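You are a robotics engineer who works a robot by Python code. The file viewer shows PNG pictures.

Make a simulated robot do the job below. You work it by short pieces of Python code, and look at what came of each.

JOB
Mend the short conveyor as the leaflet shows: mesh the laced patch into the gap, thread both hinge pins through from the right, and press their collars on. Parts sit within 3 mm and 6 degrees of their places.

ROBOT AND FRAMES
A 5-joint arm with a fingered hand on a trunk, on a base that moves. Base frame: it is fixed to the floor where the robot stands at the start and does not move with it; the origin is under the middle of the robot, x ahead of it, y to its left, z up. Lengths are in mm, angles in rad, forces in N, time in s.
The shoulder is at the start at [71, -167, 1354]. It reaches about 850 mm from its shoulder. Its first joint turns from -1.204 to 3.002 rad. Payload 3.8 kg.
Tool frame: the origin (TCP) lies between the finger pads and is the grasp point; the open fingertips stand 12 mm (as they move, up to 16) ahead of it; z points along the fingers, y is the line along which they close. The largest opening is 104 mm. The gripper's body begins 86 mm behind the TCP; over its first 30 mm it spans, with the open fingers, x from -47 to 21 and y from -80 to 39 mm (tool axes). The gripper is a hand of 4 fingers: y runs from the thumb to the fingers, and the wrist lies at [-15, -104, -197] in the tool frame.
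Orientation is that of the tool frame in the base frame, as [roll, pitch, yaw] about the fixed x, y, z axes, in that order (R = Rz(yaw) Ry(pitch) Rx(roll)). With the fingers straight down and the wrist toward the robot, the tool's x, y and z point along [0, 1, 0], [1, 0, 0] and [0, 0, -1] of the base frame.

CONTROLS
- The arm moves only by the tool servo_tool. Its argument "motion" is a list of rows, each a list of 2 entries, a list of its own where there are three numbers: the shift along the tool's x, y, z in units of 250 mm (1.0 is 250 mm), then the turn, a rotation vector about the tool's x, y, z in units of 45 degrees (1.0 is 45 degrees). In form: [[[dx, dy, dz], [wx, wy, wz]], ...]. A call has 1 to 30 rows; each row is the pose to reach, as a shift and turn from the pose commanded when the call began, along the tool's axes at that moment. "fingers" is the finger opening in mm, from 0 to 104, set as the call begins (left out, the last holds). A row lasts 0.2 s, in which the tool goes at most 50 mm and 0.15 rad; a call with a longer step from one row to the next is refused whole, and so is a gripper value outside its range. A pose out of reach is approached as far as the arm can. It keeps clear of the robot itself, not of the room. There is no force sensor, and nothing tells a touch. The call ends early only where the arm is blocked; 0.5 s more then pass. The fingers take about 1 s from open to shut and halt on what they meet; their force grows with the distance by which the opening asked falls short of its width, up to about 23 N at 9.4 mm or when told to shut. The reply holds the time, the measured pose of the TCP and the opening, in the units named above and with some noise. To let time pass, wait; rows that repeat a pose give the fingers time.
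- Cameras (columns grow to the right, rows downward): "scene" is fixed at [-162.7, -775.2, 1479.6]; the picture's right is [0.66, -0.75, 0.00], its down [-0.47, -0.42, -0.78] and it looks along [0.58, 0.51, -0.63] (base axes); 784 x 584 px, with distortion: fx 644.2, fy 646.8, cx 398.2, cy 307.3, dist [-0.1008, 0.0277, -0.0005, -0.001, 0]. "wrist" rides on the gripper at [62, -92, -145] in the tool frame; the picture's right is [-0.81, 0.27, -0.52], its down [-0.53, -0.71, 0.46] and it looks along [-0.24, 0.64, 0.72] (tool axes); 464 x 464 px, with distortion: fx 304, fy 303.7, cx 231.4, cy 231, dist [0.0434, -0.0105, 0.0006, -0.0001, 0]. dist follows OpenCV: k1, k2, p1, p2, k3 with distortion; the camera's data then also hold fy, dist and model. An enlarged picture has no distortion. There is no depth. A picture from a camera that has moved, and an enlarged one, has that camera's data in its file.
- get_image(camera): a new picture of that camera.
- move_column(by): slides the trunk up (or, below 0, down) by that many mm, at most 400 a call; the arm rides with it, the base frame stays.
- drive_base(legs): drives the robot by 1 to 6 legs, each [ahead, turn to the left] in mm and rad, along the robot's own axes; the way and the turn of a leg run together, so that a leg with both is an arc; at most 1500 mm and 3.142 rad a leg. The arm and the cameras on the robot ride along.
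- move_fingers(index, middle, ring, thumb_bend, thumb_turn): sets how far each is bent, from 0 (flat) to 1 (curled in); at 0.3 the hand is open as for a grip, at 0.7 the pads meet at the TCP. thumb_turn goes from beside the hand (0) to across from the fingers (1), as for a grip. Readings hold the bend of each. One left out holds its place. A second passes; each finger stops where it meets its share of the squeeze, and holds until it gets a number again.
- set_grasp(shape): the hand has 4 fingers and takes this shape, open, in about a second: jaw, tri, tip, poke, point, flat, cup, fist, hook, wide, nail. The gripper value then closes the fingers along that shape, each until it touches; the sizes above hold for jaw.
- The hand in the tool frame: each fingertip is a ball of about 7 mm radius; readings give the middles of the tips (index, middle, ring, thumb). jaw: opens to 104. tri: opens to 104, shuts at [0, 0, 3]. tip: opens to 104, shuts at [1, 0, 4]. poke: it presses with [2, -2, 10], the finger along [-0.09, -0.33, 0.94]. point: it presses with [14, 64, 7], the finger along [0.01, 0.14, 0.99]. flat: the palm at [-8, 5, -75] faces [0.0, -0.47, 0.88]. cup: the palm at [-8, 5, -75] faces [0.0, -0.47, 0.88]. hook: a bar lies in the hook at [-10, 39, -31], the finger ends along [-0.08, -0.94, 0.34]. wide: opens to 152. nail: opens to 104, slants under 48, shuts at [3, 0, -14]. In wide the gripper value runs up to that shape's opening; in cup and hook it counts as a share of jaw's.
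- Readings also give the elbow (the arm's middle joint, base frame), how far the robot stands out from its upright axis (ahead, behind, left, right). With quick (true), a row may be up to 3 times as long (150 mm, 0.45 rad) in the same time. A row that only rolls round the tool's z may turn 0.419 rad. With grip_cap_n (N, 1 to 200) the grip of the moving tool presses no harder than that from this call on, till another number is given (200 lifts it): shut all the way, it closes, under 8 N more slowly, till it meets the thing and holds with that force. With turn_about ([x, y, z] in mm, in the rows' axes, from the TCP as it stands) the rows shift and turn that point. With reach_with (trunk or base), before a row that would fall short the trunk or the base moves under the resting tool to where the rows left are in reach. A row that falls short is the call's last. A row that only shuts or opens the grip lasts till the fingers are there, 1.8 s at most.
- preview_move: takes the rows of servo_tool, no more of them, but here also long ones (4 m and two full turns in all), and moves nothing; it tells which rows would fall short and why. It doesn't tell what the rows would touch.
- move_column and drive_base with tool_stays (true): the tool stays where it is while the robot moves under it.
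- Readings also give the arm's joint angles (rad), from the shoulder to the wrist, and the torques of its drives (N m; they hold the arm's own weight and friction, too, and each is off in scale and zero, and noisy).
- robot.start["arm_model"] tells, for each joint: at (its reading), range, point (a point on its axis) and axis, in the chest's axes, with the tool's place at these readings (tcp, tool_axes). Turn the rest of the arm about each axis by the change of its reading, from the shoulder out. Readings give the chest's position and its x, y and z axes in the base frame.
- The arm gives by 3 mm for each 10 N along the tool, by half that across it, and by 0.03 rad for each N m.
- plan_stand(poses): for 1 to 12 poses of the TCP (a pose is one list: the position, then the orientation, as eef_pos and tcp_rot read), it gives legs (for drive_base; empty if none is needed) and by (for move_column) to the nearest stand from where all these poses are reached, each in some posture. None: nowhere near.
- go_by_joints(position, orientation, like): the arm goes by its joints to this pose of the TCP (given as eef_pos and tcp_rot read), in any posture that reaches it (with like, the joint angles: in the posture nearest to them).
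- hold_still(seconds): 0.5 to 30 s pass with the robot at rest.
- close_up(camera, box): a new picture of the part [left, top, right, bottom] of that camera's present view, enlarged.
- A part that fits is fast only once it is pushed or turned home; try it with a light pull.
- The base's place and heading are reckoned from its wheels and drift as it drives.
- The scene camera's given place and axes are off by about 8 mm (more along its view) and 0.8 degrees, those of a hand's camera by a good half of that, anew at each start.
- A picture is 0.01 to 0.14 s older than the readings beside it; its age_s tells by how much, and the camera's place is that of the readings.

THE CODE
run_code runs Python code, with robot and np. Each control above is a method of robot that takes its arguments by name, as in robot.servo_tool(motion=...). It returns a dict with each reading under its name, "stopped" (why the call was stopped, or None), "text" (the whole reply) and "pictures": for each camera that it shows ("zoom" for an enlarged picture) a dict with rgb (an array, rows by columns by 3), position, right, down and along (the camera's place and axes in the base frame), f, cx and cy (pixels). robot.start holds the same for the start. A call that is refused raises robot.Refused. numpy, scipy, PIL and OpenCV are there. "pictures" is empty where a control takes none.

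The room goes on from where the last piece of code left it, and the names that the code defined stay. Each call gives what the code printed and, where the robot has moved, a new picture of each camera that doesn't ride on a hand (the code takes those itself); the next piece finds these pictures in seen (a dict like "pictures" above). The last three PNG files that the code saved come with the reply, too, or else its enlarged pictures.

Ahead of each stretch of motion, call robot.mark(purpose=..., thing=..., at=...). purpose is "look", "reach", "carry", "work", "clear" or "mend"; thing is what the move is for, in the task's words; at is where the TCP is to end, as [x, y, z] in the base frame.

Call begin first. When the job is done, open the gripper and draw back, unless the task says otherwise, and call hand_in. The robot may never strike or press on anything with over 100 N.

Request:
begin()

```text
The code runs in /workdir/runs/start0.
time_s: 0.0
eef_pos: [369.4, -159.7, 981.2]
tcp_rot: [-3.14, 0.015, 1.561]
finger_gap: 103.7
shape: jaw
bend: [0.3, 0.3, 0.3, 0.3, 0.97]
fingertips: [[6.0, 58.2, 2.8], [-10.8, 59.5, 4.0], [-28.0, 59.1, 0.2], [0.5, -58.8, 1.1]]
joint angles: [-0.202, 0.024, 0.0, 2.487, 0.0, -1.637, 0.017]
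joint torques: [2.18, 0.22, 0.2, 5.92, 0.01, 0.55, 0.06]
elbow: [29.1, -177.3, 1017.3]
trunk travel left (down, up): [-806.0, 134.0]
robot x, y, heading: [-1.1, 1.6, 0.003]
stands out: [445.0, 272.0, 309.0, 309.0]
chest position: [0.0, 3.1, 1352.6]
chest axes: [[1.0, 0.0, 0.0], [0.0, 1.0, 0.0001], [0.0, -0.0001, 1.0]]
at 0 s; pictures: scene
```

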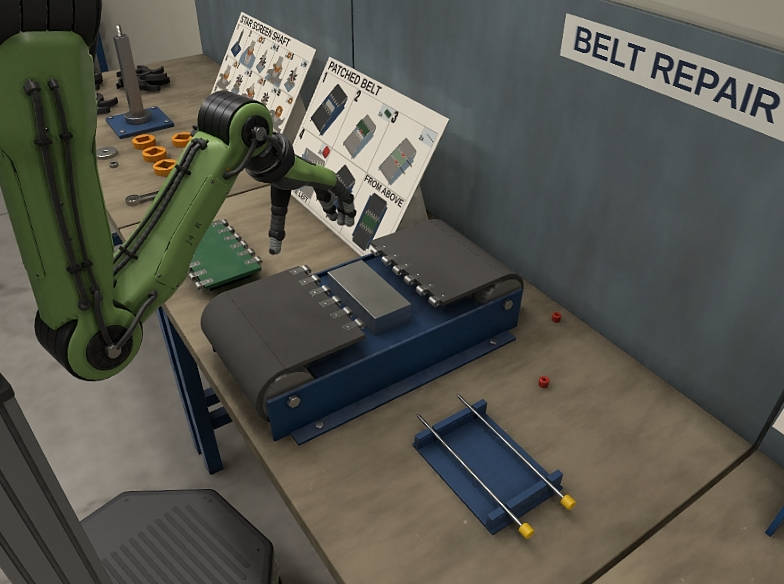

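```python
from PIL import Image
import json
print({k:(v if k not in('pictures',) else list(v.keys())) for k,v in robot.start.items() if k!='text'})
def save(p,name,scale=1):
    im=Image.fromarray(p['rgb'].astype(np.uint8))
    if scale!=1: im=im.resize((int(im.width*scale),int(im.height*scale)),Image.LANCZOS)
    im.save(name)
r=robot.close_up(camera='scene',box=[280,50,460,260])
print({k:v for k,v in r['pictures']['zoom'].items() if k!='rgb'},r['pictures']['zoom']['rgb'].shape)
save(r['pictures']['zoom'],'leaf.png')
r=robot.get_image(camera='wrist')
print({k:v for k,v in r['pictures']['wrist'].items() if k!='rgb'})
W0=r['pictures']['wrist']
save(W0,'w.png',2)
r=robot.close_up(camera='scene',box=[180,200,480,380])
save(r['pictures']['zoom'],'conv.png')
```

```text
{'stopped': None, 'time_s': 0.0, 'eef_pos': [369.4, -159.7, 981.2], 'tcp_rot': [-3.14, 0.015, 1.561], 'finger_gap': 103.7, 'shape': 'jaw', 'bend': [0.3, 0.3, 0.3, 0.3, 0.97], 'fingertips': [[6.0, 58.2, 2.8], [-10.8, 59.5, 4.0], [-28.0, 59.1, 0.2], [0.5, -58.8, 1.1]], 'joint angles': [-0.202, 0.024, 0.0, 2.487, 0.0, -1.637, 0.017], 'joint torques': [2.18, 0.22, 0.2, 5.92, 0.01, 0.55, 0.06], 'elbow': [29.1, -177.3, 1017.3], 'trunk travel left (down, up)': [-806.0, 134.0], 'robot x, y, heading': [-1.1, 1.6, 0.003], 'stands out': [445.0, 272.0, 309.0, 309.0], 'chest position': [0.0, 3.1, 1352.6], 'chest axes': [[1.0, 0.0, 0.0], [0.0, 1.0, 0.0001], [0.0, -0.0001, 1.0]], 'pictures': ['scene', 'wrist'], 'arm_model': {'at': [-0.20333, 0.02513, 0.0, 2.4864, 0.0, -1.63729, 0.01815], 'range': [[-1.15192, 2.96706], [-0.40143, 2.56563], [0.0, 0.0], [0.03491, 2.51327], [0.0, 0.0], [-2.00713, 2.00713], [-3.00197, 3.00197]], 'point': [[70.0, -100.2, 0.1], [70.0, -169.4, 0.1], [49.4, -172.0, -99.6], [30.5, -178.0, -338.3], [118.5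, -176.6, -301.5], [264.4, -172.8, -175.6], [297.5, -173.7, -219.5]], 'axis': [[0.0, -1.0, 0.0001], [-0.9794, 0.0, 0.2019], [0.0, 0.0, 0.0], [0.0051, -0.9997, 0.0248], [0.0, 0.0, 0.0], [0.0051, -0.9997, 0.0248], [0.6018, -0.0168, -0.7984]], 'slides': [False, False, False, False, False, False, False], 'tcp': [369.0, -161.5, -373.0], 'tool_axes': [[0.0093, 0.9999, -0.0139], [1.0, -0.0093, 0.0002], [0.0001, -0.0139, -0.9999]]}}
{'position': array([-162.7, -775.2, 1479.6]), 'right': array([ 0.6616, -0.7499,  0.    ]), 'down': array([-0.4712, -0.4157, -0.7779]), 'along': array([ 0.5833,  0.5146, -0.6284]), 'f': 1762.1, 'cx': 470.3, 'cy': 713.6, 'age_s': 0.085} (585, 784, 3)
{'position': array([ 278.6,  -94.4, 1125.3]), 'right': array([ 0.2677, -0.8062,  0.5277]), 'down': array([-0.7184, -0.5319, -0.4483]), 'along': array([ 0.6421, -0.2592, -0.7216]), 'f': 304.0, 'cx': 231.4, 'cy': 231.0, 'fy': 303.7, 'dist': array([ 0.0434, -0.0105,  0.0006, -0.0001,  0.    ]), 'model': 'radial', 'age_s': 0.035}
at 0 s; pictures: leaf.png, w.png, conv.png
```

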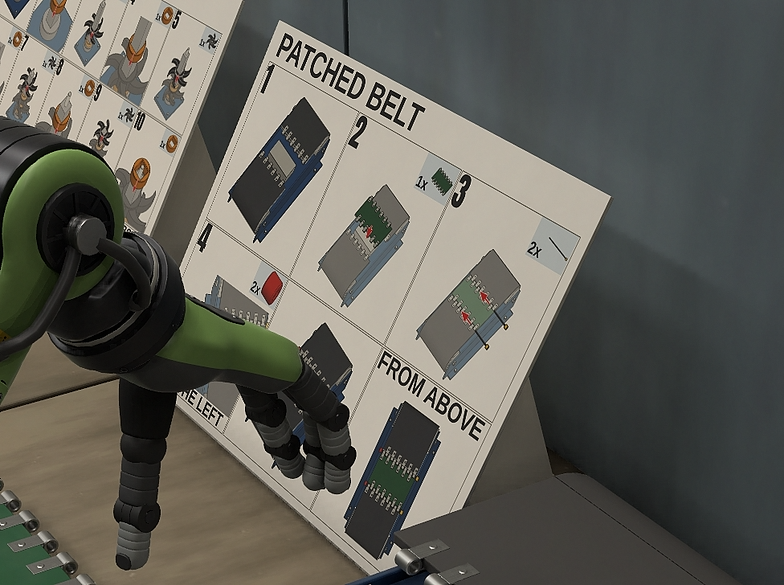

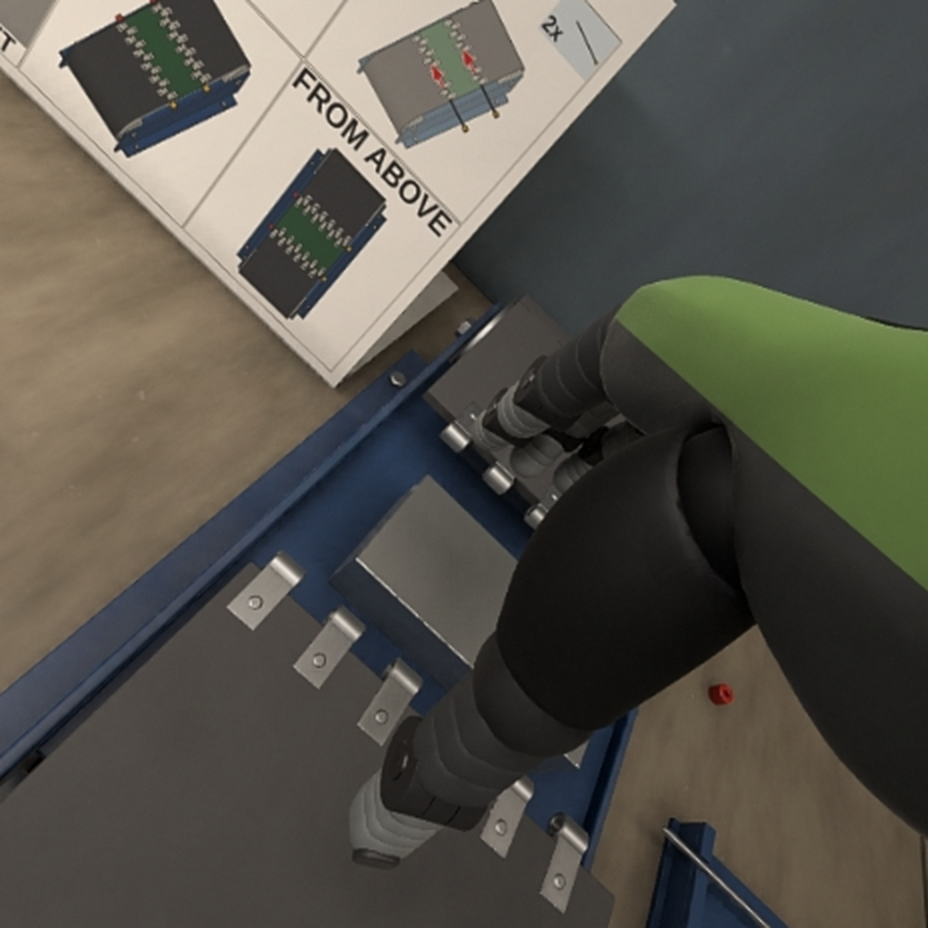

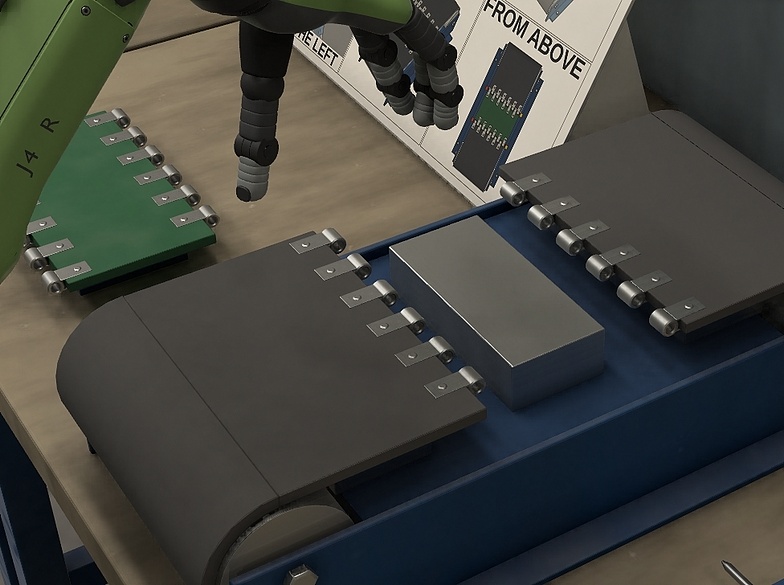

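```python
def cu(cam,box,name=None):
    r=robot.close_up(camera=cam,box=box)
    p=r['pictures']['zoom']
    if name: save(p,name)
    return p
a=cu('scene',[355,160,435,255],'a.png')
b=cu('scene',[400,290,600,550],'b.png')
c=cu('scene',[180,210,290,300],'c.png')
```

```text
at 0 s; pictures: a.png, b.png, c.png
```

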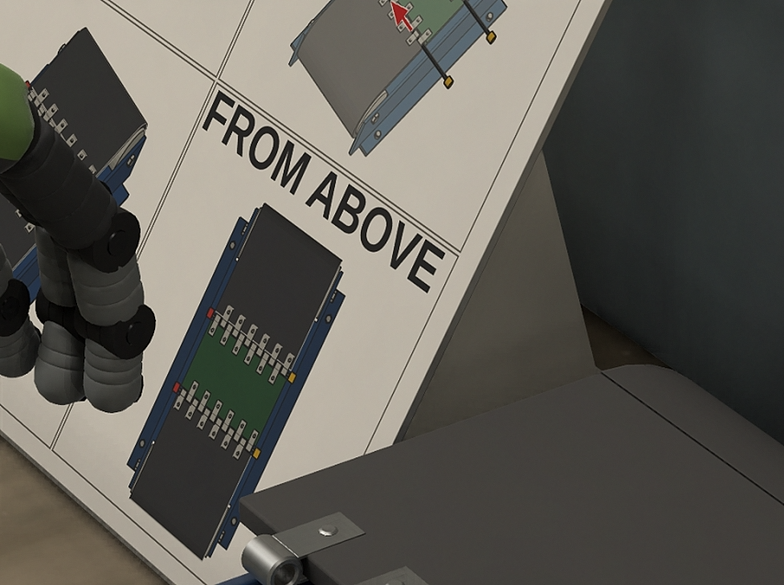

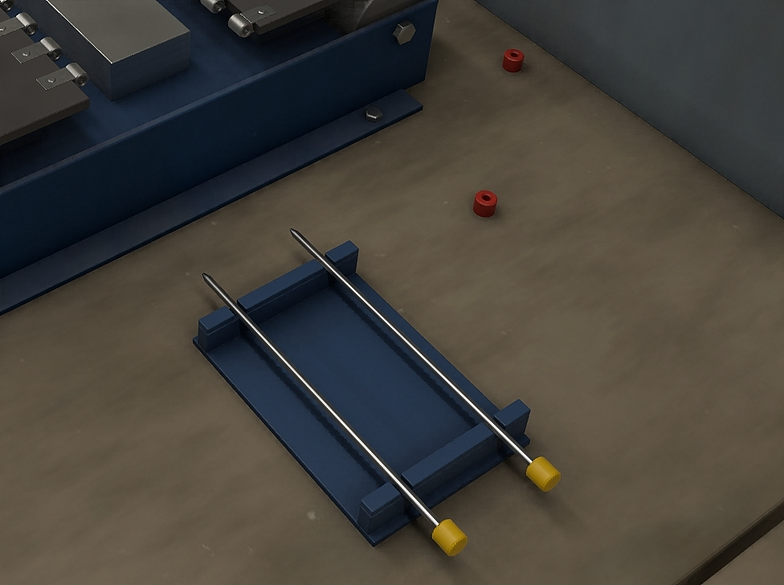

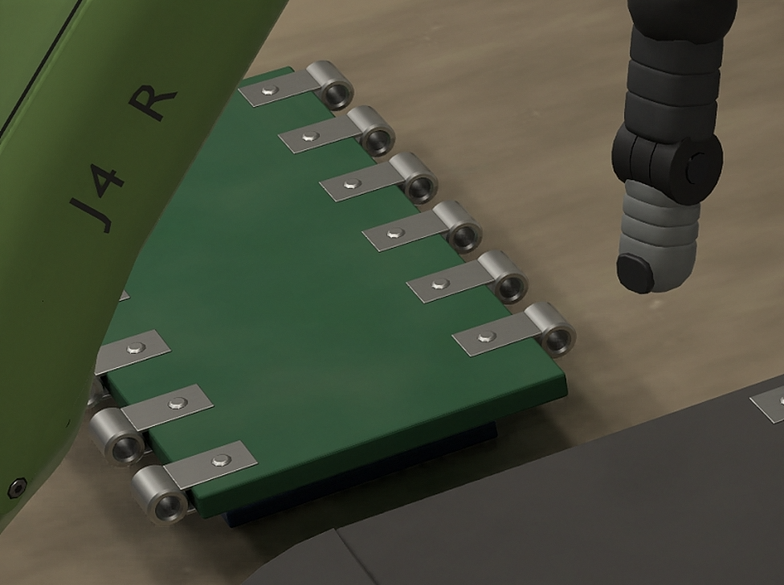

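```python
a=cu('wrist',[100,60,220,180],'a.png')
b=cu('scene',[285,130,365,210],'b.png')
c=cu('wrist',[10,0,150,100],'c.png')
```

```text
at 0 s; pictures: a.png, b.png, c.png
```

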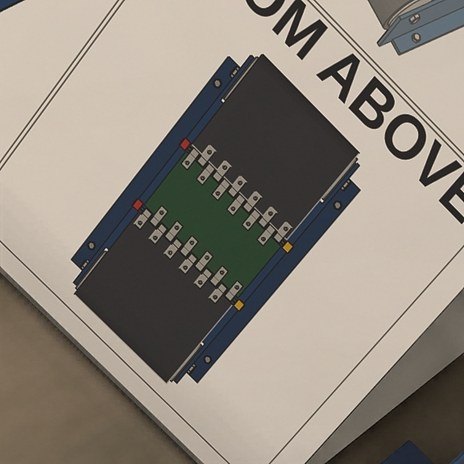

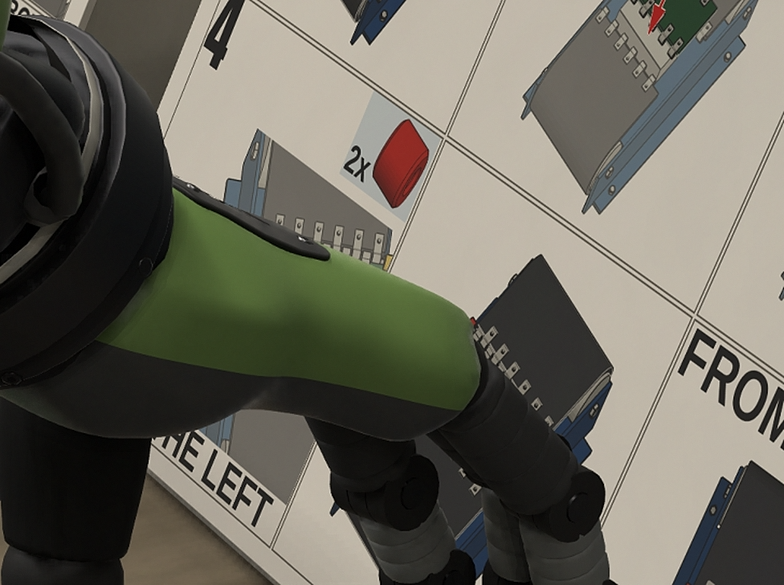

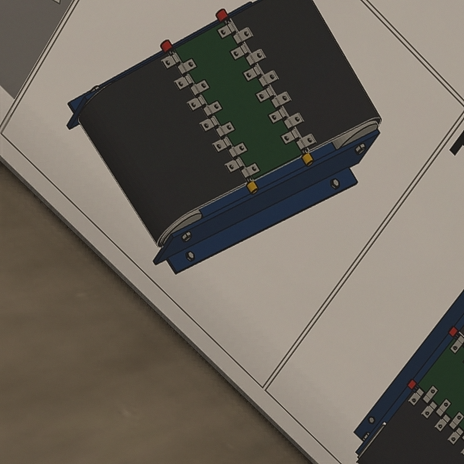

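```python
import cv2
from scipy.spatial.transform import Rotation as Rot
from scipy.optimize import least_squares
np.set_printoptions(precision=3,suppress=True,linewidth=160)
def ray(p,u,v):
    if 'dist' in p and p.get('dist') is not None:
        K=np.array([[p['f'],0,p['cx']],[0,p.get('fy',p['f']),p['cy']],[0,0,1.]])
        x,y=cv2.undistortPoints(np.array([[[u,v]]],float),K,np.array(p['dist'],float))[0,0]
    else:
        x=(u-p['cx'])/p['f']; y=(v-p['cy'])/p.get('fy',p['f'])
    d=x*np.array(p['right'])+y*np.array(p['down'])+np.array(p['along'])
    return np.array(p['position'],float),d/np.linalg.norm(d)
def proj(p,X):
    X=np.atleast_2d(np.array(X,float))-np.array(p['position'])
    c=np.c_[X@p['right'],X@p['down'],X@p['along']]
    x=c[:,0]/c[:,2]; y=c[:,1]/c[:,2]
    if 'dist' in p and p.get('dist') is not None:
        k1,k2,p1,p2,k3=p['dist']; r2=x*x+y*y; k=1+k1*r2+k2*r2*r2+k3*r2**3
        x,y=x*k+2*p1*x*y+p2*(r2+2*x*x), y*k+p1*(r2+2*y*y)+2*p2*x*y
    return np.c_[x*p['f']+p['cx'],y*p.get('fy',p['f'])+p['cy']]
def onz(p,u,v,z):
    o,d=ray(p,u,v); return o+d*(z-o[2])/d[2]
def tri(*obs):
    A=np.zeros((3,3));b=np.zeros(3);rs=[]
    for p,u,v in obs:
        o,d=ray(p,u,v);M=np.eye(3)-np.outer(d,d);A+=M;b+=M@o;rs.append((o,M))
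    X=np.linalg.solve(A,b)
    return X,[round(float(np.linalg.norm(M@(X-o))),2) for o,M in rs]
S0=robot.start['pictures']['scene']
SA=cu('scene',[275,250,385,340],'a.png')
SB=cu('scene',[355,230,465,320],'b.png')
WA=cu('wrist',[100,260,230,390],None)
save(WA,'c.png',2)
print({k:v for k,v in WA.items() if k!='rgb'})
```

```text
{'position': array([ 278.6,  -94.4, 1125.3]), 'right': array([ 0.268, -0.806,  0.528]), 'down': array([-0.718, -0.532, -0.448]), 'along': array([ 0.642, -0.259, -0.722]), 'f': 1093.5, 'cx': 468.8, 'cy': -102.6, 'age_s': 0.035}
at 0 s; pictures: a.png, b.png, c.png
```

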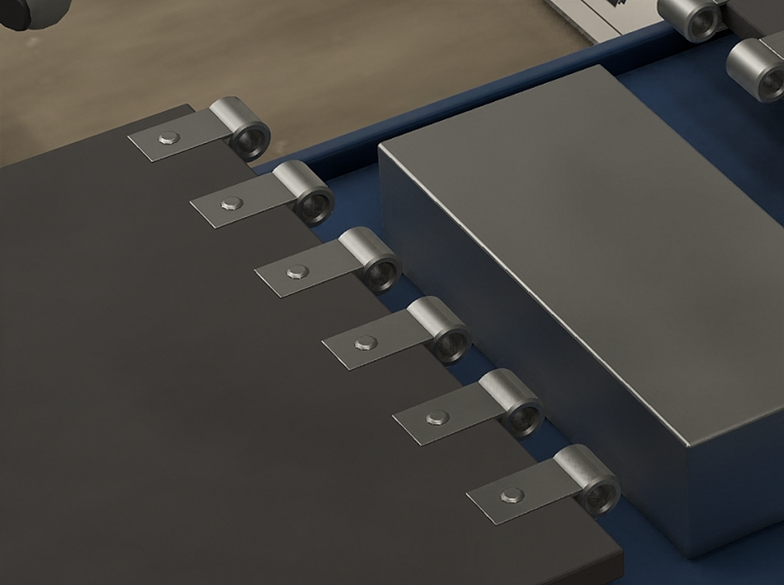

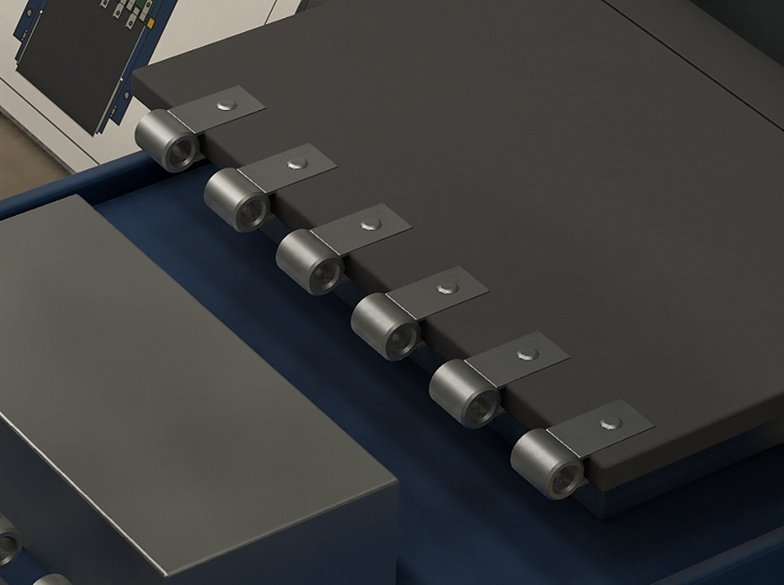

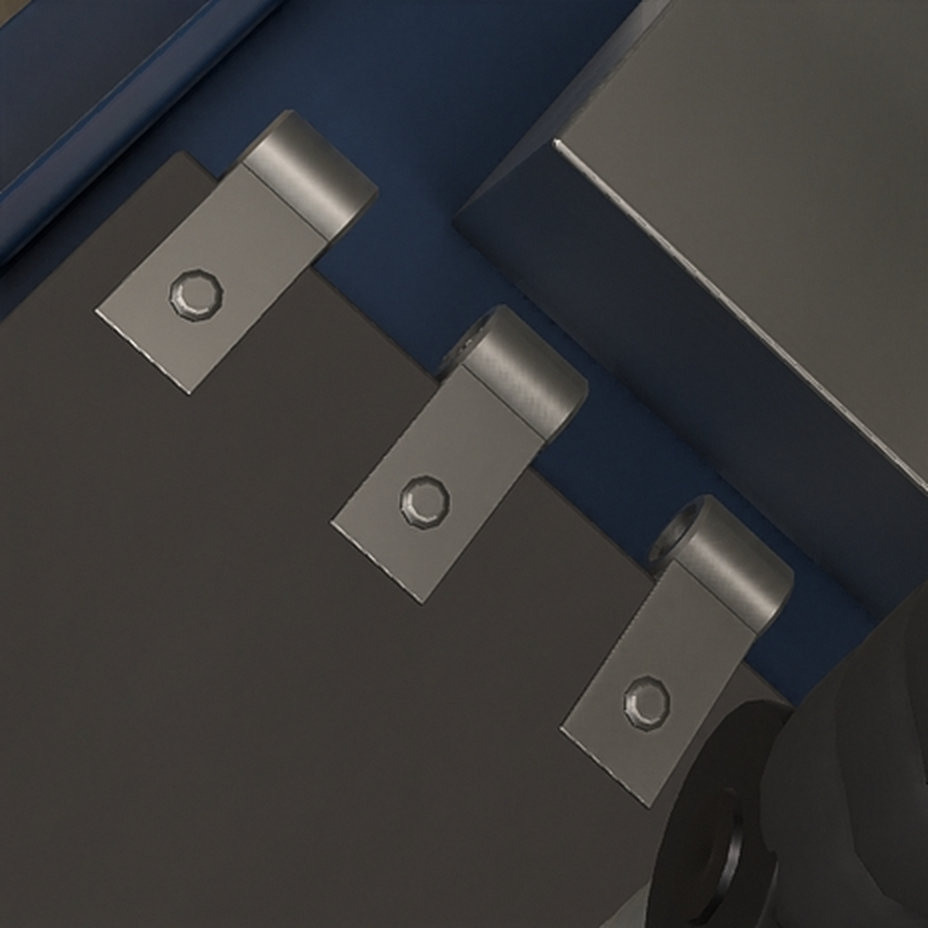

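```python
for s,w in [((169,137),(197,295)),((232,203),(425,501)),((297,271),(647,703)),((380,145),(556,142))]:
    print(tri((SA,*s),(WA,w[0]/2-.25,w[1]/2-.25)))
for s,w in [((437,417),(501,827)),((512,495),(559,881)),((601,65),(427,476))]:
    print(tri((SA,*s),(W0,w[0]/2-.25,w[1]/2-.25)))
print(tri((S0,544,381),(W0,361,346.5)))
print(tri((S0,418,415),(W0,332,415)))
WB=cu('wrist',[230,330,400,464],None); save(WB,'a.png',2)
SC=cu('scene',[505,295,615,400],'b.png')
SD=cu('scene',[400,380,510,462],'c.png')
```

```text
(array([ 356.577, -114.969,  893.291]), [11.5, 11.5])
(array([ 348.525, -146.175,  893.459]), [11.46, 11.46])
(array([ 340.358, -177.26 ,  893.815]), [11.38, 11.38])
(array([ 395.857, -145.04 ,  886.032]), [11.71, 11.71])
(array([ 324.613, -239.123,  893.687]), [11.18, 11.18])
(array([ 316.823, -270.046,  893.511]), [11.07, 11.07])
(array([ 454.78 , -160.451,  887.342]), [11.1, 11.1])
(array([ 509.624, -487.721,  787.3  ]), [11.92, 11.92])
(array([ 354.285, -395.275,  804.401]), [41.5, 41.5])
at 0 s; pictures: a.png, b.png, c.png
```

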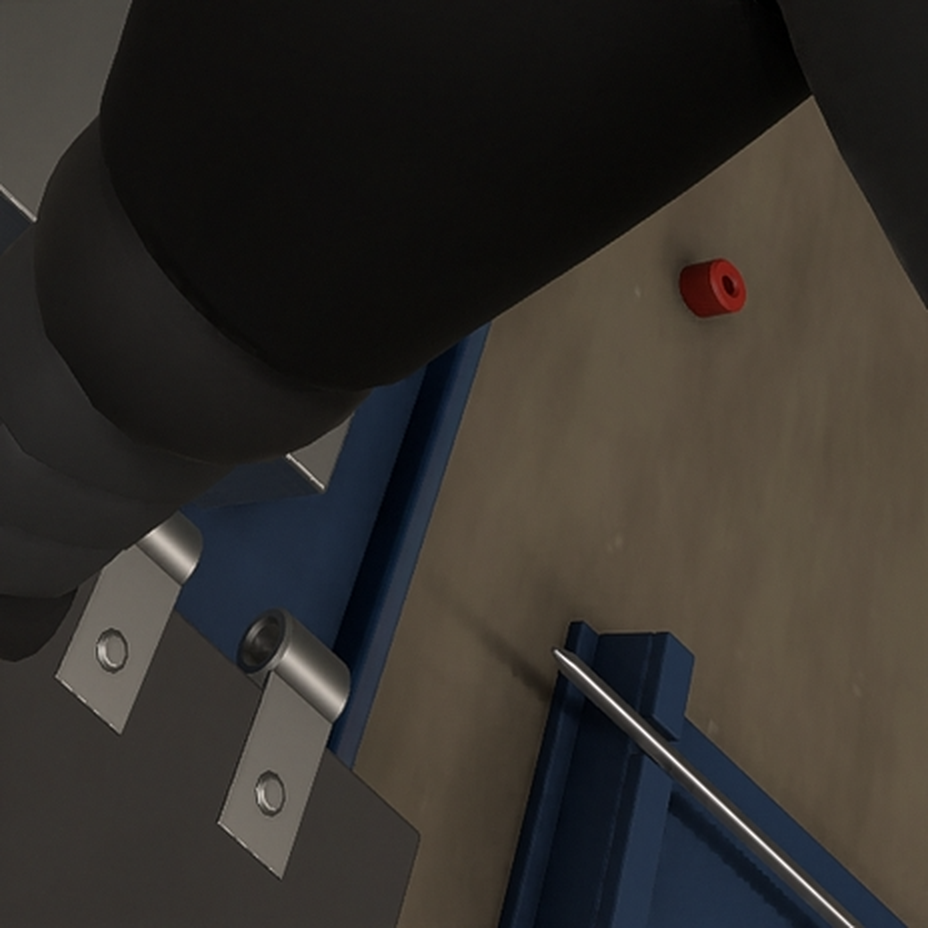

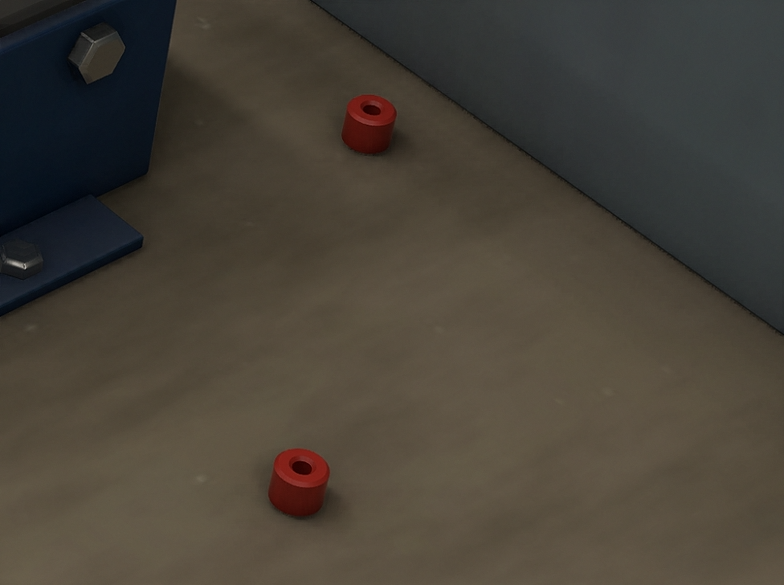

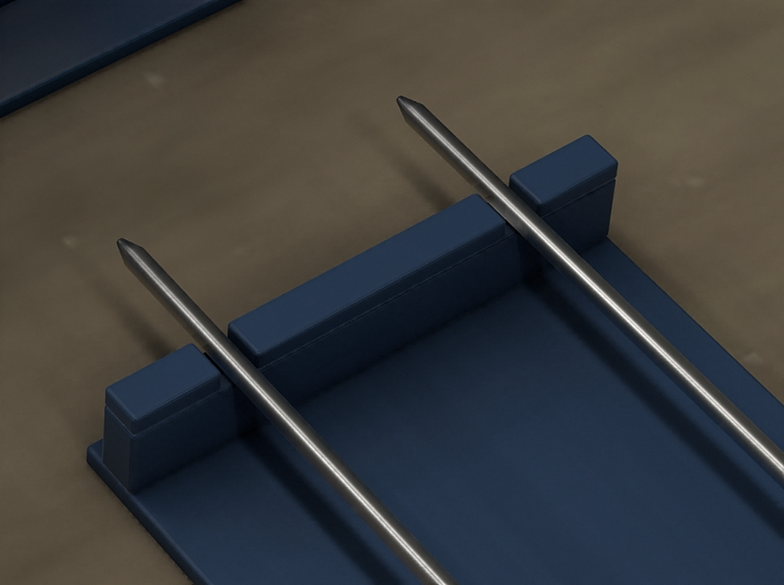

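```python
SP=cu('scene',[180,210,290,300])
SE=cu('scene',[480,465,590,547],'a.png')
SF=cu('scene',[180,250,240,300],'b.png')
SG=cu('scene',[225,240,285,290],'c.png')
zb=893
print('near rivets');N=[onz(SA,*s,zb-8) for s in [(169,137),(232,203),(297,271),(366,343),(437,417),(512,495)]];print(np.array(N))
print('far rivets');F=[onz(SB,*s,zb-8) for s in [(227,104),(297,163),(371,224),(447,288),(528,354),(611,423)]];print(np.array(F))
print('belt corners',onz(SA,187,104,884),onz(SA,623,550,884),onz(SB,133,70,884),onz(SB,603,468,884))
print('block',[onz(SA,*s,877) for s in [(380,145),(601,65),(690,445)]],onz(SB,398,482,877))
for z in (800,):
    print('patch',[onz(SP,*s,z) for s in [(290,67),(567,373),(202,497)]])
    print([onz(SP,*s,z) for s in [(269,90),(310,136),(352,183),(395,233),(440,284),(487,337),(136,348),(178,403),(221,460)]])
print('collars',onz(SC,372,108,788),onz(SC,302,466,788))
print('pins',onz(SD,120,240,810),onz(SD,400,98,810),onz(S0,529,534,810),onz(S0,571,505,810))
```

```text
near rivets
[[ 350.087 -106.584  885.   ]
 [ 342.075 -138.068  885.   ]
 [ 334.171 -169.198  885.   ]
 [ 326.178 -200.814  885.   ]
 [ 318.326 -231.938  885.   ]
 [ 310.43  -263.35   885.   ]]
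far rivets
[[ 495.951 -164.179  885.   ]
 [ 487.843 -195.323  885.   ]
 [ 480.049 -226.581  885.   ]
 [ 471.932 -257.787  885.   ]
 [ 464.307 -289.141  885.   ]
 [ 456.404 -320.292  885.   ]]
belt corners [363.137 -98.312 884.   ] [ 314.123 -293.215  884.   ] [ 492.687 -134.181  884.   ] [ 443.071 -328.544  884.   ]
block [array([ 389.002, -138.951,  877.   ]), array([ 449.652, -155.761,  877.   ]), array([ 355.403, -274.215,  877.   ])] [ 414.918 -291.142  877.   ]
patch [array([438.278, 240.953, 800.   ]), array([389.84 ,  45.747, 800.   ]), array([287.058,  74.447, 800.   ])]
[array([425.664, 234.557, 800.   ]), array([417.852, 203.026, 800.   ]), array([410.147, 171.817, 800.   ]), array([401.891, 140.081, 800.   ]), array([393.972, 108.55 , 800.   ]), array([386.067,  76.848, 800.   ]), array([316.471, 147.47 , 800.   ]), array([308.553, 116.002, 800.   ]), array([300.54 ,  84.648, 800.   ])]
collars [ 643.091 -423.802  788.   ] [ 496.25  -488.536  788.   ]
pins [ 301.236 -400.241  810.   ] [ 367.428 -418.182  810.   ] [ 245.343 -619.019  810.   ] [ 312.254 -636.398  810.   ]
at 0 s; pictures: a.png, b.png, c.png
```

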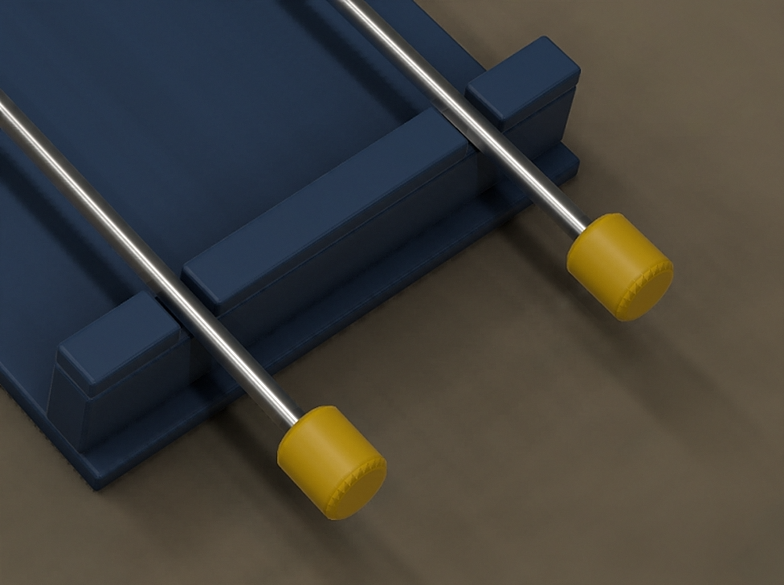

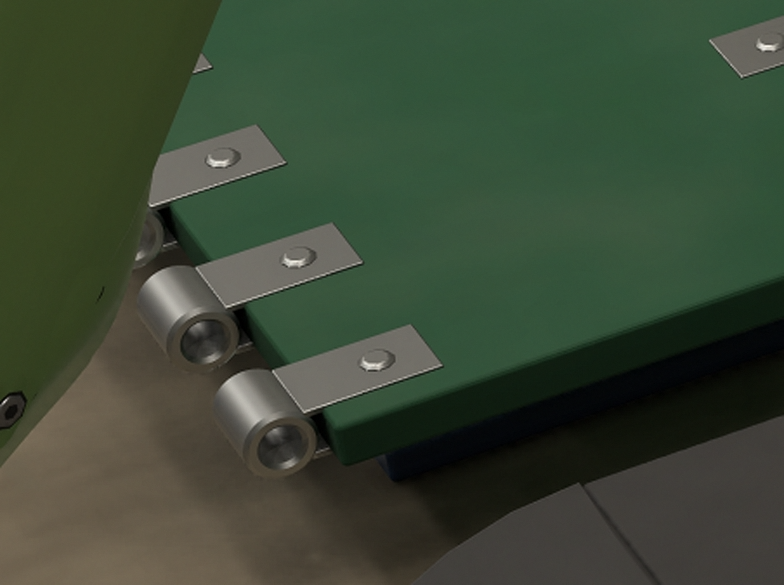

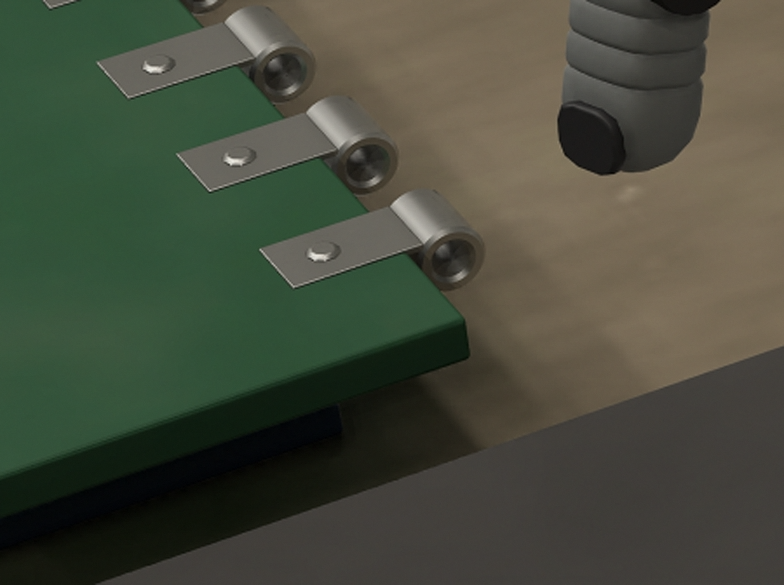

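```python
SL=cu('scene',[0,290,392,584],'a.png')
AM=robot.start['arm_model']
AT=np.array(AM['at']);PT=np.array(AM['point']);AX=np.array(AM['axis']);RNG=np.array(AM['range'])
J=[0,1,3,5,6]
T0=np.eye(4);T0[:3,:3]=np.array(AM['tool_axes']).T;T0[:3,3]=AM['tcp']
U_,_,V_=np.linalg.svd(T0[:3,:3]);T0[:3,:3]=U_@V_
def rv(w):
    t=np.linalg.norm(w)
    if t<1e-12: return np.eye(3)
    k=w/t;K=np.array([[0,-k[2],k[1]],[k[2],0,-k[0]],[-k[1],k[0],0]])
    return np.eye(3)+np.sin(t)*K+(1-np.cos(t))*K@K
def Rz(a): return rv(np.array([0,0,a],float))
def fk(q5,base=(0,0,0),zc=1352.6,full=False):
    R=Rz(base[2]);p=np.array([base[0],base[1],zc],float);pts=[]
    for j,q in zip(J,q5):
        a=AX[j]/np.linalg.norm(AX[j]);Rj=rv(a*(q-AT[j]))
        pts.append(R@PT[j]+p)
        p=p+R@(PT[j]-Rj@PT[j]);R=R@Rj
    P=R@T0[:3,3]+p;Rt=R@T0[:3,:3]
    return (P,Rt,pts) if full else (P,Rt)
print(fk(np.array(robot.start['joint angles'])[J],(0,3.1,0.0),full=True))
print('leg foot',onz(S0,213,473,0),onz(S0,222,470,0))
print('table edge',onz(S0,165,310,780),onz(S0,325,583,780),onz(S0,118,230,780))
print('seam',onz(S0,583,583,780),onz(S0,752,450,780),'wall',onz(S0,530,280,780))
print('base',[onz(S0,*s,250) for s in [(125,491),(212,490),(272,545),(84,520)]])
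for z in (770,775,780,785,790):
    print(z,onz(SF,395,478,z),onz(SG,342,434,z))
for i in range(5):
    r=robot.get_image(camera='wrist');print(r.get('eef_pos'),r.get('tcp_rot'),r['pictures']['wrist']['position'],r.get('time_s'),r.get('robot x, y, heading'),r.get('chest position'))
print(r['text'])
```

```text
(array([ 369.561, -158.09 ,  980.231]), array([[ 0.009,  1.   ,  0.002],
       [ 1.   , -0.009, -0.013],
       [-0.013,  0.002, -1.   ]]), [array([  70. ,  -97.1, 1352.7]), array([  70. , -166.3, 1352.7]), array([  30.948, -174.516, 1014.238]), array([ 264.535, -169.547, 1177.395]), array([ 297.732, -170.405, 1133.568])])
leg foot [314.497 338.318  -0.   ] [338.005 327.835   0.   ]
table edge [212.586  96.955 780.   ] [  55.781 -470.801  780.   ] [292.736 401.327 780.   ]
seam [ 250.188 -694.997  780.   ] [ 576.728 -782.001  780.   ] wall [ 705.956 -331.034  780.   ]
base [array([ 65.087, 259.287, 250.   ]), array([203.693, 113.16 , 250.   ]), array([205.518, -95.152, 250.   ]), array([-39.304, 258.906, 250.   ])]
770 [304.536  94.615 770.   ] [380.477  71.911 770.   ]
775 [301.244  88.486 775.   ] [376.649  65.942 775.   ]
780 [297.952  82.357 780.   ] [372.822  59.973 780.   ]
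785 [294.659  76.228 785.   ] [368.995  54.004 785.   ]
790 [291.367  70.099 790.   ] [365.167  48.035 790.   ]
None None [ 278.6  -94.4 1125.3] None None None
None None [ 278.6  -94.4 1125.3] None None None
None None [ 278.6  -94.4 1125.3] None None None
None None [ 278.6  -94.4 1125.3] None None None
None None [ 278.6  -94.4 1125.3] None None None
taken
at 0 s; pictures: a.png
```

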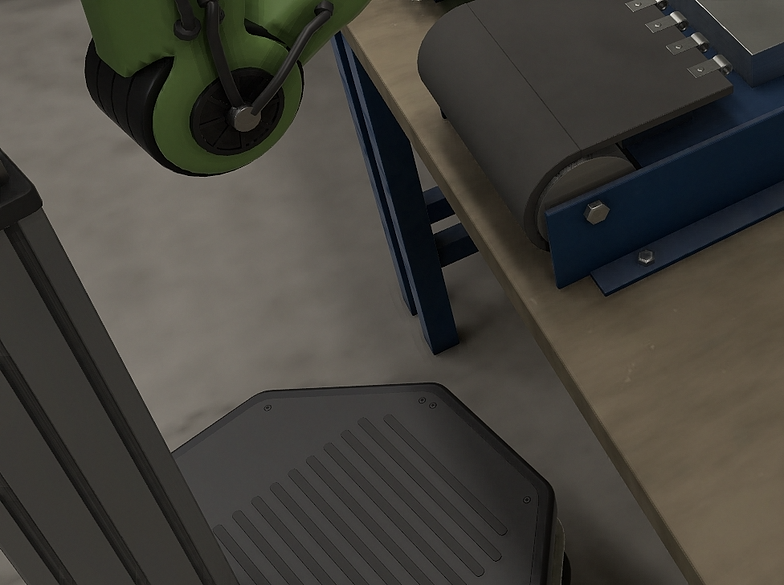

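```python
TH=np.radians(-14.3)
E=np.array([np.cos(TH),np.sin(TH),0]);Uv=np.array([-np.sin(TH),np.cos(TH),0]);Zv=np.array([0,0,1.])
RT=np.c_[E,Uv,Zv]
def tw(e,u,z): return RT@np.array([e,u,z],float)
def wt(p): return RT.T@np.array(p,float)
RDOWN=np.c_[Uv,E,-Zv]
# analytic IK (trunk height as sixth joint)
SH=PT[1].copy()
def logR(R): return Rot.from_matrix(R).as_rotvec()
LO=np.r_[RNG[J,0],1352.6-806];HI=np.r_[RNG[J,1],1352.6+134]
def ik(P,R,base,x0):
    def f(x):
        p,r=fk(x[:5],base,x[5]);return np.r_[p-P,300*logR(r@R.T)]
    s=least_squares(f,np.clip(x0,LO+1e-4,HI-1e-4),bounds=(LO,HI),x_scale=[1,1,1,1,1,300],max_nfev=60)
    return s.x,np.linalg.norm(s.fun)
X0=np.r_[AT[J],1352.6]
rng=np.random.default_rng(0)
def ikall(P,R,base,n=8):
    out=[]
    for i in range(n):
        x0=X0 if i==0 else LO+(HI-LO)*rng.random(6)
        x,e=ik(P,R,base,x0)
        if e<1 and not any(np.abs(x-o)[:5].max()<.05 for o in out): out.append(x)
    return out
RP=Rz(np.radians(4.8))@RDOWN
P1=tw(311,237,805);P2=tw(443,-107,897)
import time;t=time.time()
for nm,P in (('P1',P1),('P2',P2)):
    for h in np.radians([-45,-30,-20,-10,0,15,30,45,60,75,90]):
        print(nm,round(np.degrees(h)),[ (x.round(2).tolist(),fk(x[:5],(0,0,h),x[5],True)[2][2].round().tolist()) for x in ikall(P,RP,(0,0,h),5)])
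print(time.time()-t)
def pose(P,R): return list(map(float,P))+list(map(float,Rot.from_matrix(R).as_euler('xyz')))
for ps in ([pose(P1,RP)],[pose(P2,RP)],[pose(P1,RP),pose(P2,RP)]):
    try: print(robot.plan_stand(poses=ps)['text'])
    except Exception as ex: print(ex)
```

```text
P1 -45 []
P1 -30 []
P1 -20 []
P1 -10 []
P1 0 []
P1 15 []
P1 30 []
P1 45 []
P1 60 []
P1 75 []
P1 90 []
P2 -45 []
P2 -30 []
P2 -20 []
P2 -10 []
P2 0 [([-0.26, 0.16, 1.96, -1.06, 0.26, 1420.61], [13.0, -223.0, 1089.0])]
P2 15 [([-0.49, 0.51, 2.08, -1.05, 0.8, 1405.83], [44.0, -336.0, 1131.0])]
P2 30 []
P2 45 []
P2 60 []
P2 75 []
P2 90 []
11.711623430252075
legs: [[0.0, -1.571], [-375.0, 0.0], [0.0, 1.571]]
by: 0.0
legs: []
by: 100.0
legs: None
by: None
at 0 s; pictures: scene
```

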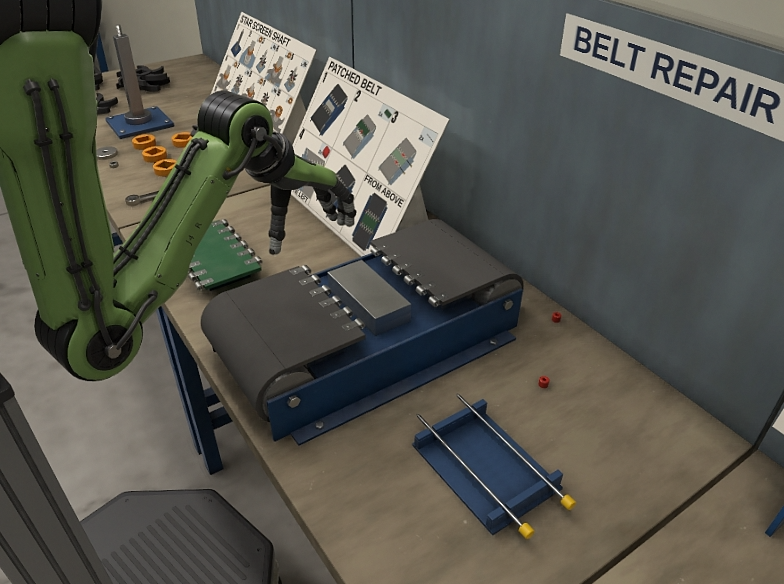

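```python
# zero-pose geometry
def Rj(j,a): return rv(AX[j]/np.linalg.norm(AX[j])*a)
Rsh=Rj(0,-AT[0])@Rj(1,-AT[1])
EL0=Rsh@(PT[3]-SH); FO0=Rsh@Rj(3,-AT[3])@(PT[5]-PT[3]); A0=Rsh@Rj(3,-AT[3])@Rj(5,-AT[5])@AX[6]
RT0=Rsh@Rj(3,-AT[3])@Rj(5,-AT[5])@Rj(6,-AT[6])@T0[:3,:3]
WR_T=T0[:3,:3].T@(PT[5]-T0[:3,3]); A_T=T0[:3,:3].T@AX[6]; A_T/=np.linalg.norm(A_T)
print(EL0,FO0,A0,WR_T,A_T,Rj(0,-AT[0])@AX[1]);print(RT0)
L2=np.linalg.norm(FO0)
def wrap(a): return (a+np.pi)%(2*np.pi)-np.pi
def ika(P,R,base,zs=np.arange(560,1487,4.)):
    Rb=Rz(base[2]);b=np.array([base[0],base[1],0.])
    w=Rb.T@(P+R@WR_T-b);a=Rb.T@R@A_T;Rl=Rb.T@R
    def ev(zs,sg,br):
        d=w[None]-SH[None]-np.outer(zs,Zv)
        n=np.cross(d,a);n=sg*n/np.linalg.norm(n,axis=1)[:,None]   # elbow axis; zero pose: -y
        q2=np.arccos(np.clip(-n[:,1],-1,1))*br
        # n = R1(q1) (0,-cos q2, sin q2)
        q1=np.arctan2(-n[:,0]*br,n[:,2]*br)
        c1,s1,c2,s2=np.cos(q1),np.sin(q1),np.cos(q2),np.sin(q2)
        ex=np.c_[c1,0*c1,s1]; ez=np.c_[-s1*c2,s2,c1*c2]
        el=ex*EL0[0]+ez*EL0[2]
        return np.linalg.norm(d-el,axis=1)-L2,q1,q2,ex,ez,d-el,el
    out=[]
    for sg in (1,-1):
      for br in (1,-1):
        g,q1,q2,*_=ev(zs,sg,br)
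        ok=(q1>RNG[0,0]-.1)&(q1<RNG[0,1]+.1)&(q2>RNG[1,0]-.1)&(q2<RNG[1,1]+.1)
        for i in np.nonzero((g[:-1]*g[1:]<0)&ok[:-1]&ok[1:]&(np.abs(q1[:-1]-q1[1:])<.5))[0]:
            z=zs[i]+(zs[i+1]-zs[i])*g[i]/(g[i]-g[i+1])
            _,a1,a2,ex,ez,fo,el=ev(np.array([z]),sg,br);ex=ex[0];ez=ez[0];fo=fo[0]
            q4=wrap(np.arctan2(fo@ez,fo@ex)-np.arctan2(FO0[2],FO0[0]))
            q6=wrap(np.arctan2(a@ez,a@ex)-np.arctan2(A0[2],A0[0])-q4)
            Rw=np.c_[ex,np.cross(ez,ex),ez]@rv(np.array([0,-1.,0])*(q4+q6))
            M=Rw.T@Rl@RT0.T
            q7=np.arctan2(np.array([M[2,1]-M[1,2],M[0,2]-M[2,0],M[1,0]-M[0,1]])@A0/2,(np.trace(M)-1)/2)
            x=np.array([a1[0],a2[0],q4,q6,q7,z])
            if (x>=LO).all() and (x<=HI).all(): out.append(x)
    return out
t=time.time()
for h in (0,15):
    s=ika(P2,RP,(0,0,np.radians(h)));print(s,[fk(x[:5],(0,0,np.radians(h)),x[5])[0]-P2 for x in s])
print(time.time()-t)
def bt(e,u,hdeg): p=tw(e,u,0);return (p[0],p[1],TH+np.radians(hdeg))
for nm,P,us in (('P1',P1,range(100,701,50)),('P2',P2,range(-250,401,50))):
  for e in (0,-80):
    print(nm,'e',e,'cols u',list(us))
    for h in range(-90,91,15):
        print('%4d'%h,' '.join('%5d'%(s[0][5] if s else 0) for s in [ika(P,RP,bt(e,u,h)) for u in us]))
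```

```text
[  29.647   -0.069 -339.514] [ -29.683   -0.084 -283.419] [-0. -0. -1.] [ -15.015 -104.448 -197.233] [-0.     0.602  0.799] [-1. -0. -0.]
[[-0.     0.799 -0.602]
 [ 1.    -0.    -0.   ]
 [-0.    -0.602 -0.799]]
[array([  -0.261,    0.159,    1.957,   -1.063,    0.258, 1420.598])] [array([-0.508, -0.157,  0.003])]
[array([  -1.147,    2.169,    2.478,   -1.215,    2.541, 1270.299]), array([  -0.495,    0.513,    2.084,   -1.047,    0.801, 1405.747])] [array([ 0.034, -0.018,  0.036]), array([-0.052, -0.159,  0.049])]
0.04015374183654785
P1 e 0 cols u [100, 150, 200, 250, 300, 350, 400, 450, 500, 550, 600, 650, 700]
 -90     0     0     0     0     0     0     0     0     0     0     0     0     0
 -75     0     0     0     0     0     0     0     0     0     0     0     0     0
 -60     0     0     0     0     0     0     0     0     0     0     0     0     0
 -45     0     0     0     0     0     0     0     0     0     0     0     0     0
 -30     0     0     0     0     0     0     0     0     0     0     0     0   984
 -15     0     0     0     0  1456     0  1188     0     0  1101  1142  1169  1183
   0     0     0     0     0     0  1381     0     0     0  1220  1259  1281  1290
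  15     0     0     0     0     0     0     0  1436  1385  1393  1399  1399  1392
  30     0     0     0     0     0     0     0     0     0     0     0     0  1481
  45     0     0     0     0     0     0     0     0     0     0     0     0     0
  60     0     0     0     0     0     0     0     0     0     0     0     0  1241
  75     0     0     0     0     0     0     0     0     0     0     0     0     0
  90     0     0     0     0     0     0     0     0     0     0     0     0     0
P1 e -80 cols u [100, 150, 200, 250, 300, 350, 400, 450, 500, 550, 600, 650, 700]
 -90     0     0     0     0     0     0     0     0     0     0     0     0     0
 -75     0     0     0     0     0     0     0     0     0     0     0     0     0
 -60     0     0     0     0     0     0     0     0     0     0     0     0     0
 -45     0     0     0     0     0     0     0     0     0     0     0     0     0
 -30     0     0     0     0     0     0     0     0     0     0     0     0     0
 -15     0     0     0     0     0  1430  1263     0     0     0  1068  1095  1107
   0     0     0     0     0     0     0     0     0  1132  1169  1200  1220  1230
  15     0     0     0     0     0  1266     0  1177  1239  1287  1316  1329  1331
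  30     0     0     0     0     0  1218     0     0     0     0  1472  1451  1428
  45     0     0     0     0     0     0     0     0     0     0     0     0  1451
  60     0     0     0     0     0     0     0     0     0     0     0     0  1350
  75     0     0     0     0     0     0     0     0     0     0     0     0     0
  90  1230     0     0     0     0     0     0     0     0     0     0     0     0
P2 e 0 cols u [-250, -200, -150, -100, -50, 0, 50, 100, 150, 200, 250, 300, 350, 400]
 -90     0     0     0     0     0     0     0     0     0     0     0     0     0     0
 -75     0     0     0     0     0     0     0     0     0     0     0     0     0     0
 -60     0     0     0     0     0     0     0     0     0     0     0     0     0     0
 -45     0     0     0     0     0     0     0     0     0     0     0     0     0     0
 -30     0     0     0     0     0     0     0  1407  1252     0     0     0     0     0
 -15     0     0     0     0     0     0  1421     0     0     0     0  1118  1133  1131
   0     0     0     0     0     0     0     0     0  1207  1234  1257  1274  1282  1280
  15     0     0     0     0     0  1423  1247  1262  1297  1334  1361  1377  1382  1375
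  30     0     0     0     0  1327  1270  1304  1417  1476     0     0     0  1479  1455
  45     0     0     0  1307  1284     0     0     0     0     0     0     0     0  1481
  60     0  1288  1314     0     0     0     0     0     0     0     0     0  1471  1392
  75  1344  1341     0     0     0     0     0     0     0     0     0  1285     0     0
  90  1383     0     0     0     0     0     0     0     0     0     0     0     0     0
P2 e -80 cols u [-250, -200, -150, -100, -50, 0, 50, 100, 150, 200, 250, 300, 350, 400]
 -90     0     0     0     0     0     0     0     0     0     0     0     0     0     0
 -75     0     0     0     0     0     0     0     0     0     0     0     0     0     0
 -60     0     0     0     0     0     0     0     0     0     0     0     0     0     0
 -45     0     0     0     0     0     0     0     0     0     0     0     0     0     0
 -30     0     0     0     0     0     0     0  1454  1303     0     0     0     0     0
 -15     0     0     0     0     0     0  1477  1177     0     0     0     0     0     0
   0     0     0     0     0     0     0     0     0   588  1193  1207  1214  1214  1204
  15     0     0     0     0     0     0     0  1265  1277  1295  1310  1319  1319  1309
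  30     0     0     0  1308  1442     0  1307  1332  1365  1393  1410  1414  1407  1387
  45     0  1246  1352  1412  1449  1351     0     0     0     0     0     0  1474  1427
  60  1346  1390  1411  1399     0     0     0     0     0     0     0     0  1449  1369
  75  1434  1428     0     0     0     0     0     0     0     0  1450  1372     0     0
  90  1462     0     0     0     0     0     0     0     0  1255     0     0     0     0
at 0 s; pictures: none, as the robot has not moved
```

```python
def Rof(rot): return Rot.from_euler('xyz',rot).as_matrix()
Pc=np.array(robot.start['eef_pos']);Rc=Rof(robot.start['tcp_rot'])
def row(P,R,P0,R0): return [list(map(float,R0.T@(P-P0)/250)),list(map(float,logR(R0.T@R)/(np.pi/4)))]
B0=(-1.1,1.6,0.003)
for dz in (0,20,40,60,80,120,-20,-40,-60,-80,-120):
    q=np.array([0.1,0.6,1.9,-1.0,0.7]);P,R=fk(q,B0,1352.6+dz)
    r=robot.preview_move(motion=[row(P,R,Pc,Rc)]);print(dz,P.round(),r['text'].replace('\n',' | '))
print(r.keys())
```

```text
0 [ 574. -379. 1030.] would fall short: row 1 (row 1: the arm can't take that pose from this posture; short by 284.0 mm and 0.576 rad; another posture of the arm reaches the last pose; with reach_with the robot looks for a place from which the rows are in reach) | fingertips at the last pose, as now bent (base frame): [[625.0, -394.0, 1054.0], [619.0, -410.0, 1053.0], [611.0, -425.0, 1056.0], [527.0, -357.0, 1001.0]]
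20 [ 574. -379. 1050.] would fall short: row 1 (row 1: the arm can't take that pose from this posture; short by 287.0 mm and 0.576 rad; the last pose is in reach with the trunk moved by -50.0 mm; with reach_with the robot looks for a place from which the rows are in reach) | fingertips at the last pose, as now bent (base frame): [[625.0, -394.0, 1074.0], [619.0, -410.0, 1073.0], [611.0, -425.0, 1076.0], [527.0, -357.0, 1021.0]]
40 [ 574. -379. 1070.] would fall short: row 1 (row 1: joint 3 at its end (1 is at the shoulder); short by 292.0 mm and 0.576 rad; the last pose is in reach with the trunk moved by 50.0 mm; with reach_with the robot looks for a place from which the rows are in reach) | fingertips at the last pose, as now bent (base frame): [[625.0, -394.0, 1094.0], [619.0, -410.0, 1093.0], [611.0, -425.0, 1096.0], [527.0, -357.0, 1041.0]]
60 [ 574. -379. 1090.] would fall short: row 1 (row 1: joint 3 at its end (1 is at the shoulder); short by 298.0 mm and 0.576 rad; another posture of the arm reaches the last pose; with reach_with the robot looks for a place from which the rows are in reach) | fingertips at the last pose, as now bent (base frame): [[625.0, -394.0, 1114.0], [619.0, -410.0, 1113.0], [611.0, -425.0, 1116.0], [527.0, -357.0, 1061.0]]
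80 [ 574. -379. 1110.] would fall short: row 1 (row 1: joint 3 at its end (1 is at the shoulder); short by 305.0 mm and 0.576 rad; another posture of the arm reaches the last pose; with reach_with the robot looks for a place from which the rows are in reach) | fingertips at the last pose, as now bent (base frame): [[625.0, -394.0, 1134.0], [619.0, -410.0, 1133.0], [611.0, -425.0, 1136.0], [527.0, -357.0, 1081.0]]
120 [ 574. -379. 1150.] would fall short: row 1 (row 1: joint 3 at its end (1 is at the shoulder); short by 321.0 mm and 0.576 rad; the last pose is in reach with the trunk moved by 50.0 mm; with reach_with the robot looks for a place from which the rows are in reach) | fingertips at the last pose, as now bent (base frame): [[625.0, -394.0, 1174.0], [619.0, -410.0, 1173.0], [611.0, -425.0, 1176.0], [527.0, -357.0, 1121.0]]
-20 [ 574. -379. 1010.] would fall short: row 1 (row 1: the arm can't take that pose from this posture; short by 281.0 mm and 0.576 rad; the last pose is in reach with the trunk moved by -100.0 mm; with reach_with the robot looks for a place from which the rows are in reach) | fingertips at the last pose, as now bent (base frame): [[625.0, -394.0, 1034.0], [619.0, -410.0, 1033.0], [611.0, -425.0, 1036.0], [527.0, -357.0, 981.0]]
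-40 [ 574. -379.  990.] would fall short: row 1 (row 1: joint 3 at its end (1 is at the shoulder); short by 288.0 mm and 0.593 rad; the last pose is in reach with the trunk moved by -50.0 mm; with reach_with the robot looks for a place from which the rows are in reach) | fingertips at the last pose, as now bent (base frame): [[625.0, -394.0, 1014.0], [619.0, -410.0, 1013.0], [611.0, -425.0, 1016.0], [527.0, -357.0, 961.0]]
-60 [ 574. -379.  970.] would fall short: row 1 (row 1: the arm can't take that pose from this posture; short by 280.0 mm and 0.576 rad; the last pose is in reach with the trunk moved by -50.0 mm; with reach_with the robot looks for a place from which the rows are in reach) | fingertips at the last pose, as now bent (base frame): [[625.0, -394.0, 994.0], [619.0, -410.0, 993.0], [611.0, -425.0, 996.0], [527.0, -357.0, 941.0]]
-80 [ 574. -379.  950.] would fall short: row 1 (row 1: the arm can't take that pose from this posture; short by 281.0 mm and 0.576 rad; the last pose is in reach with the trunk moved by -150.0 mm; with reach_with the robot looks for a place from which the rows are in reach) | fingertips at the last pose, as now bent (base frame): [[625.0, -394.0, 974.0], [620.0, -410.0, 973.0], [611.0, -425.0, 976.0], [527.0, -357.0, 921.0]]
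-120 [ 574. -379.  910.] would fall short: row 1 (row 1: the arm can't take that pose from this posture; short by 287.0 mm and 0.576 rad; the last pose is in reach with the trunk moved by -200.0 mm; with reach_with the robot looks for a place from which the rows are in reach) | fingertips at the last pose, as now bent (base frame): [[625.0, -394.0, 934.0], [620.0, -410.0, 933.0], [611.0, -425.0, 936.0], [527.0, -357.0, 881.0]]
dict_keys(['stopped', 'text', 'would fall short', 'fingertips at the last pose, as now bent (base frame)', 'pictures'])
at 0 s; pictures: scene
```

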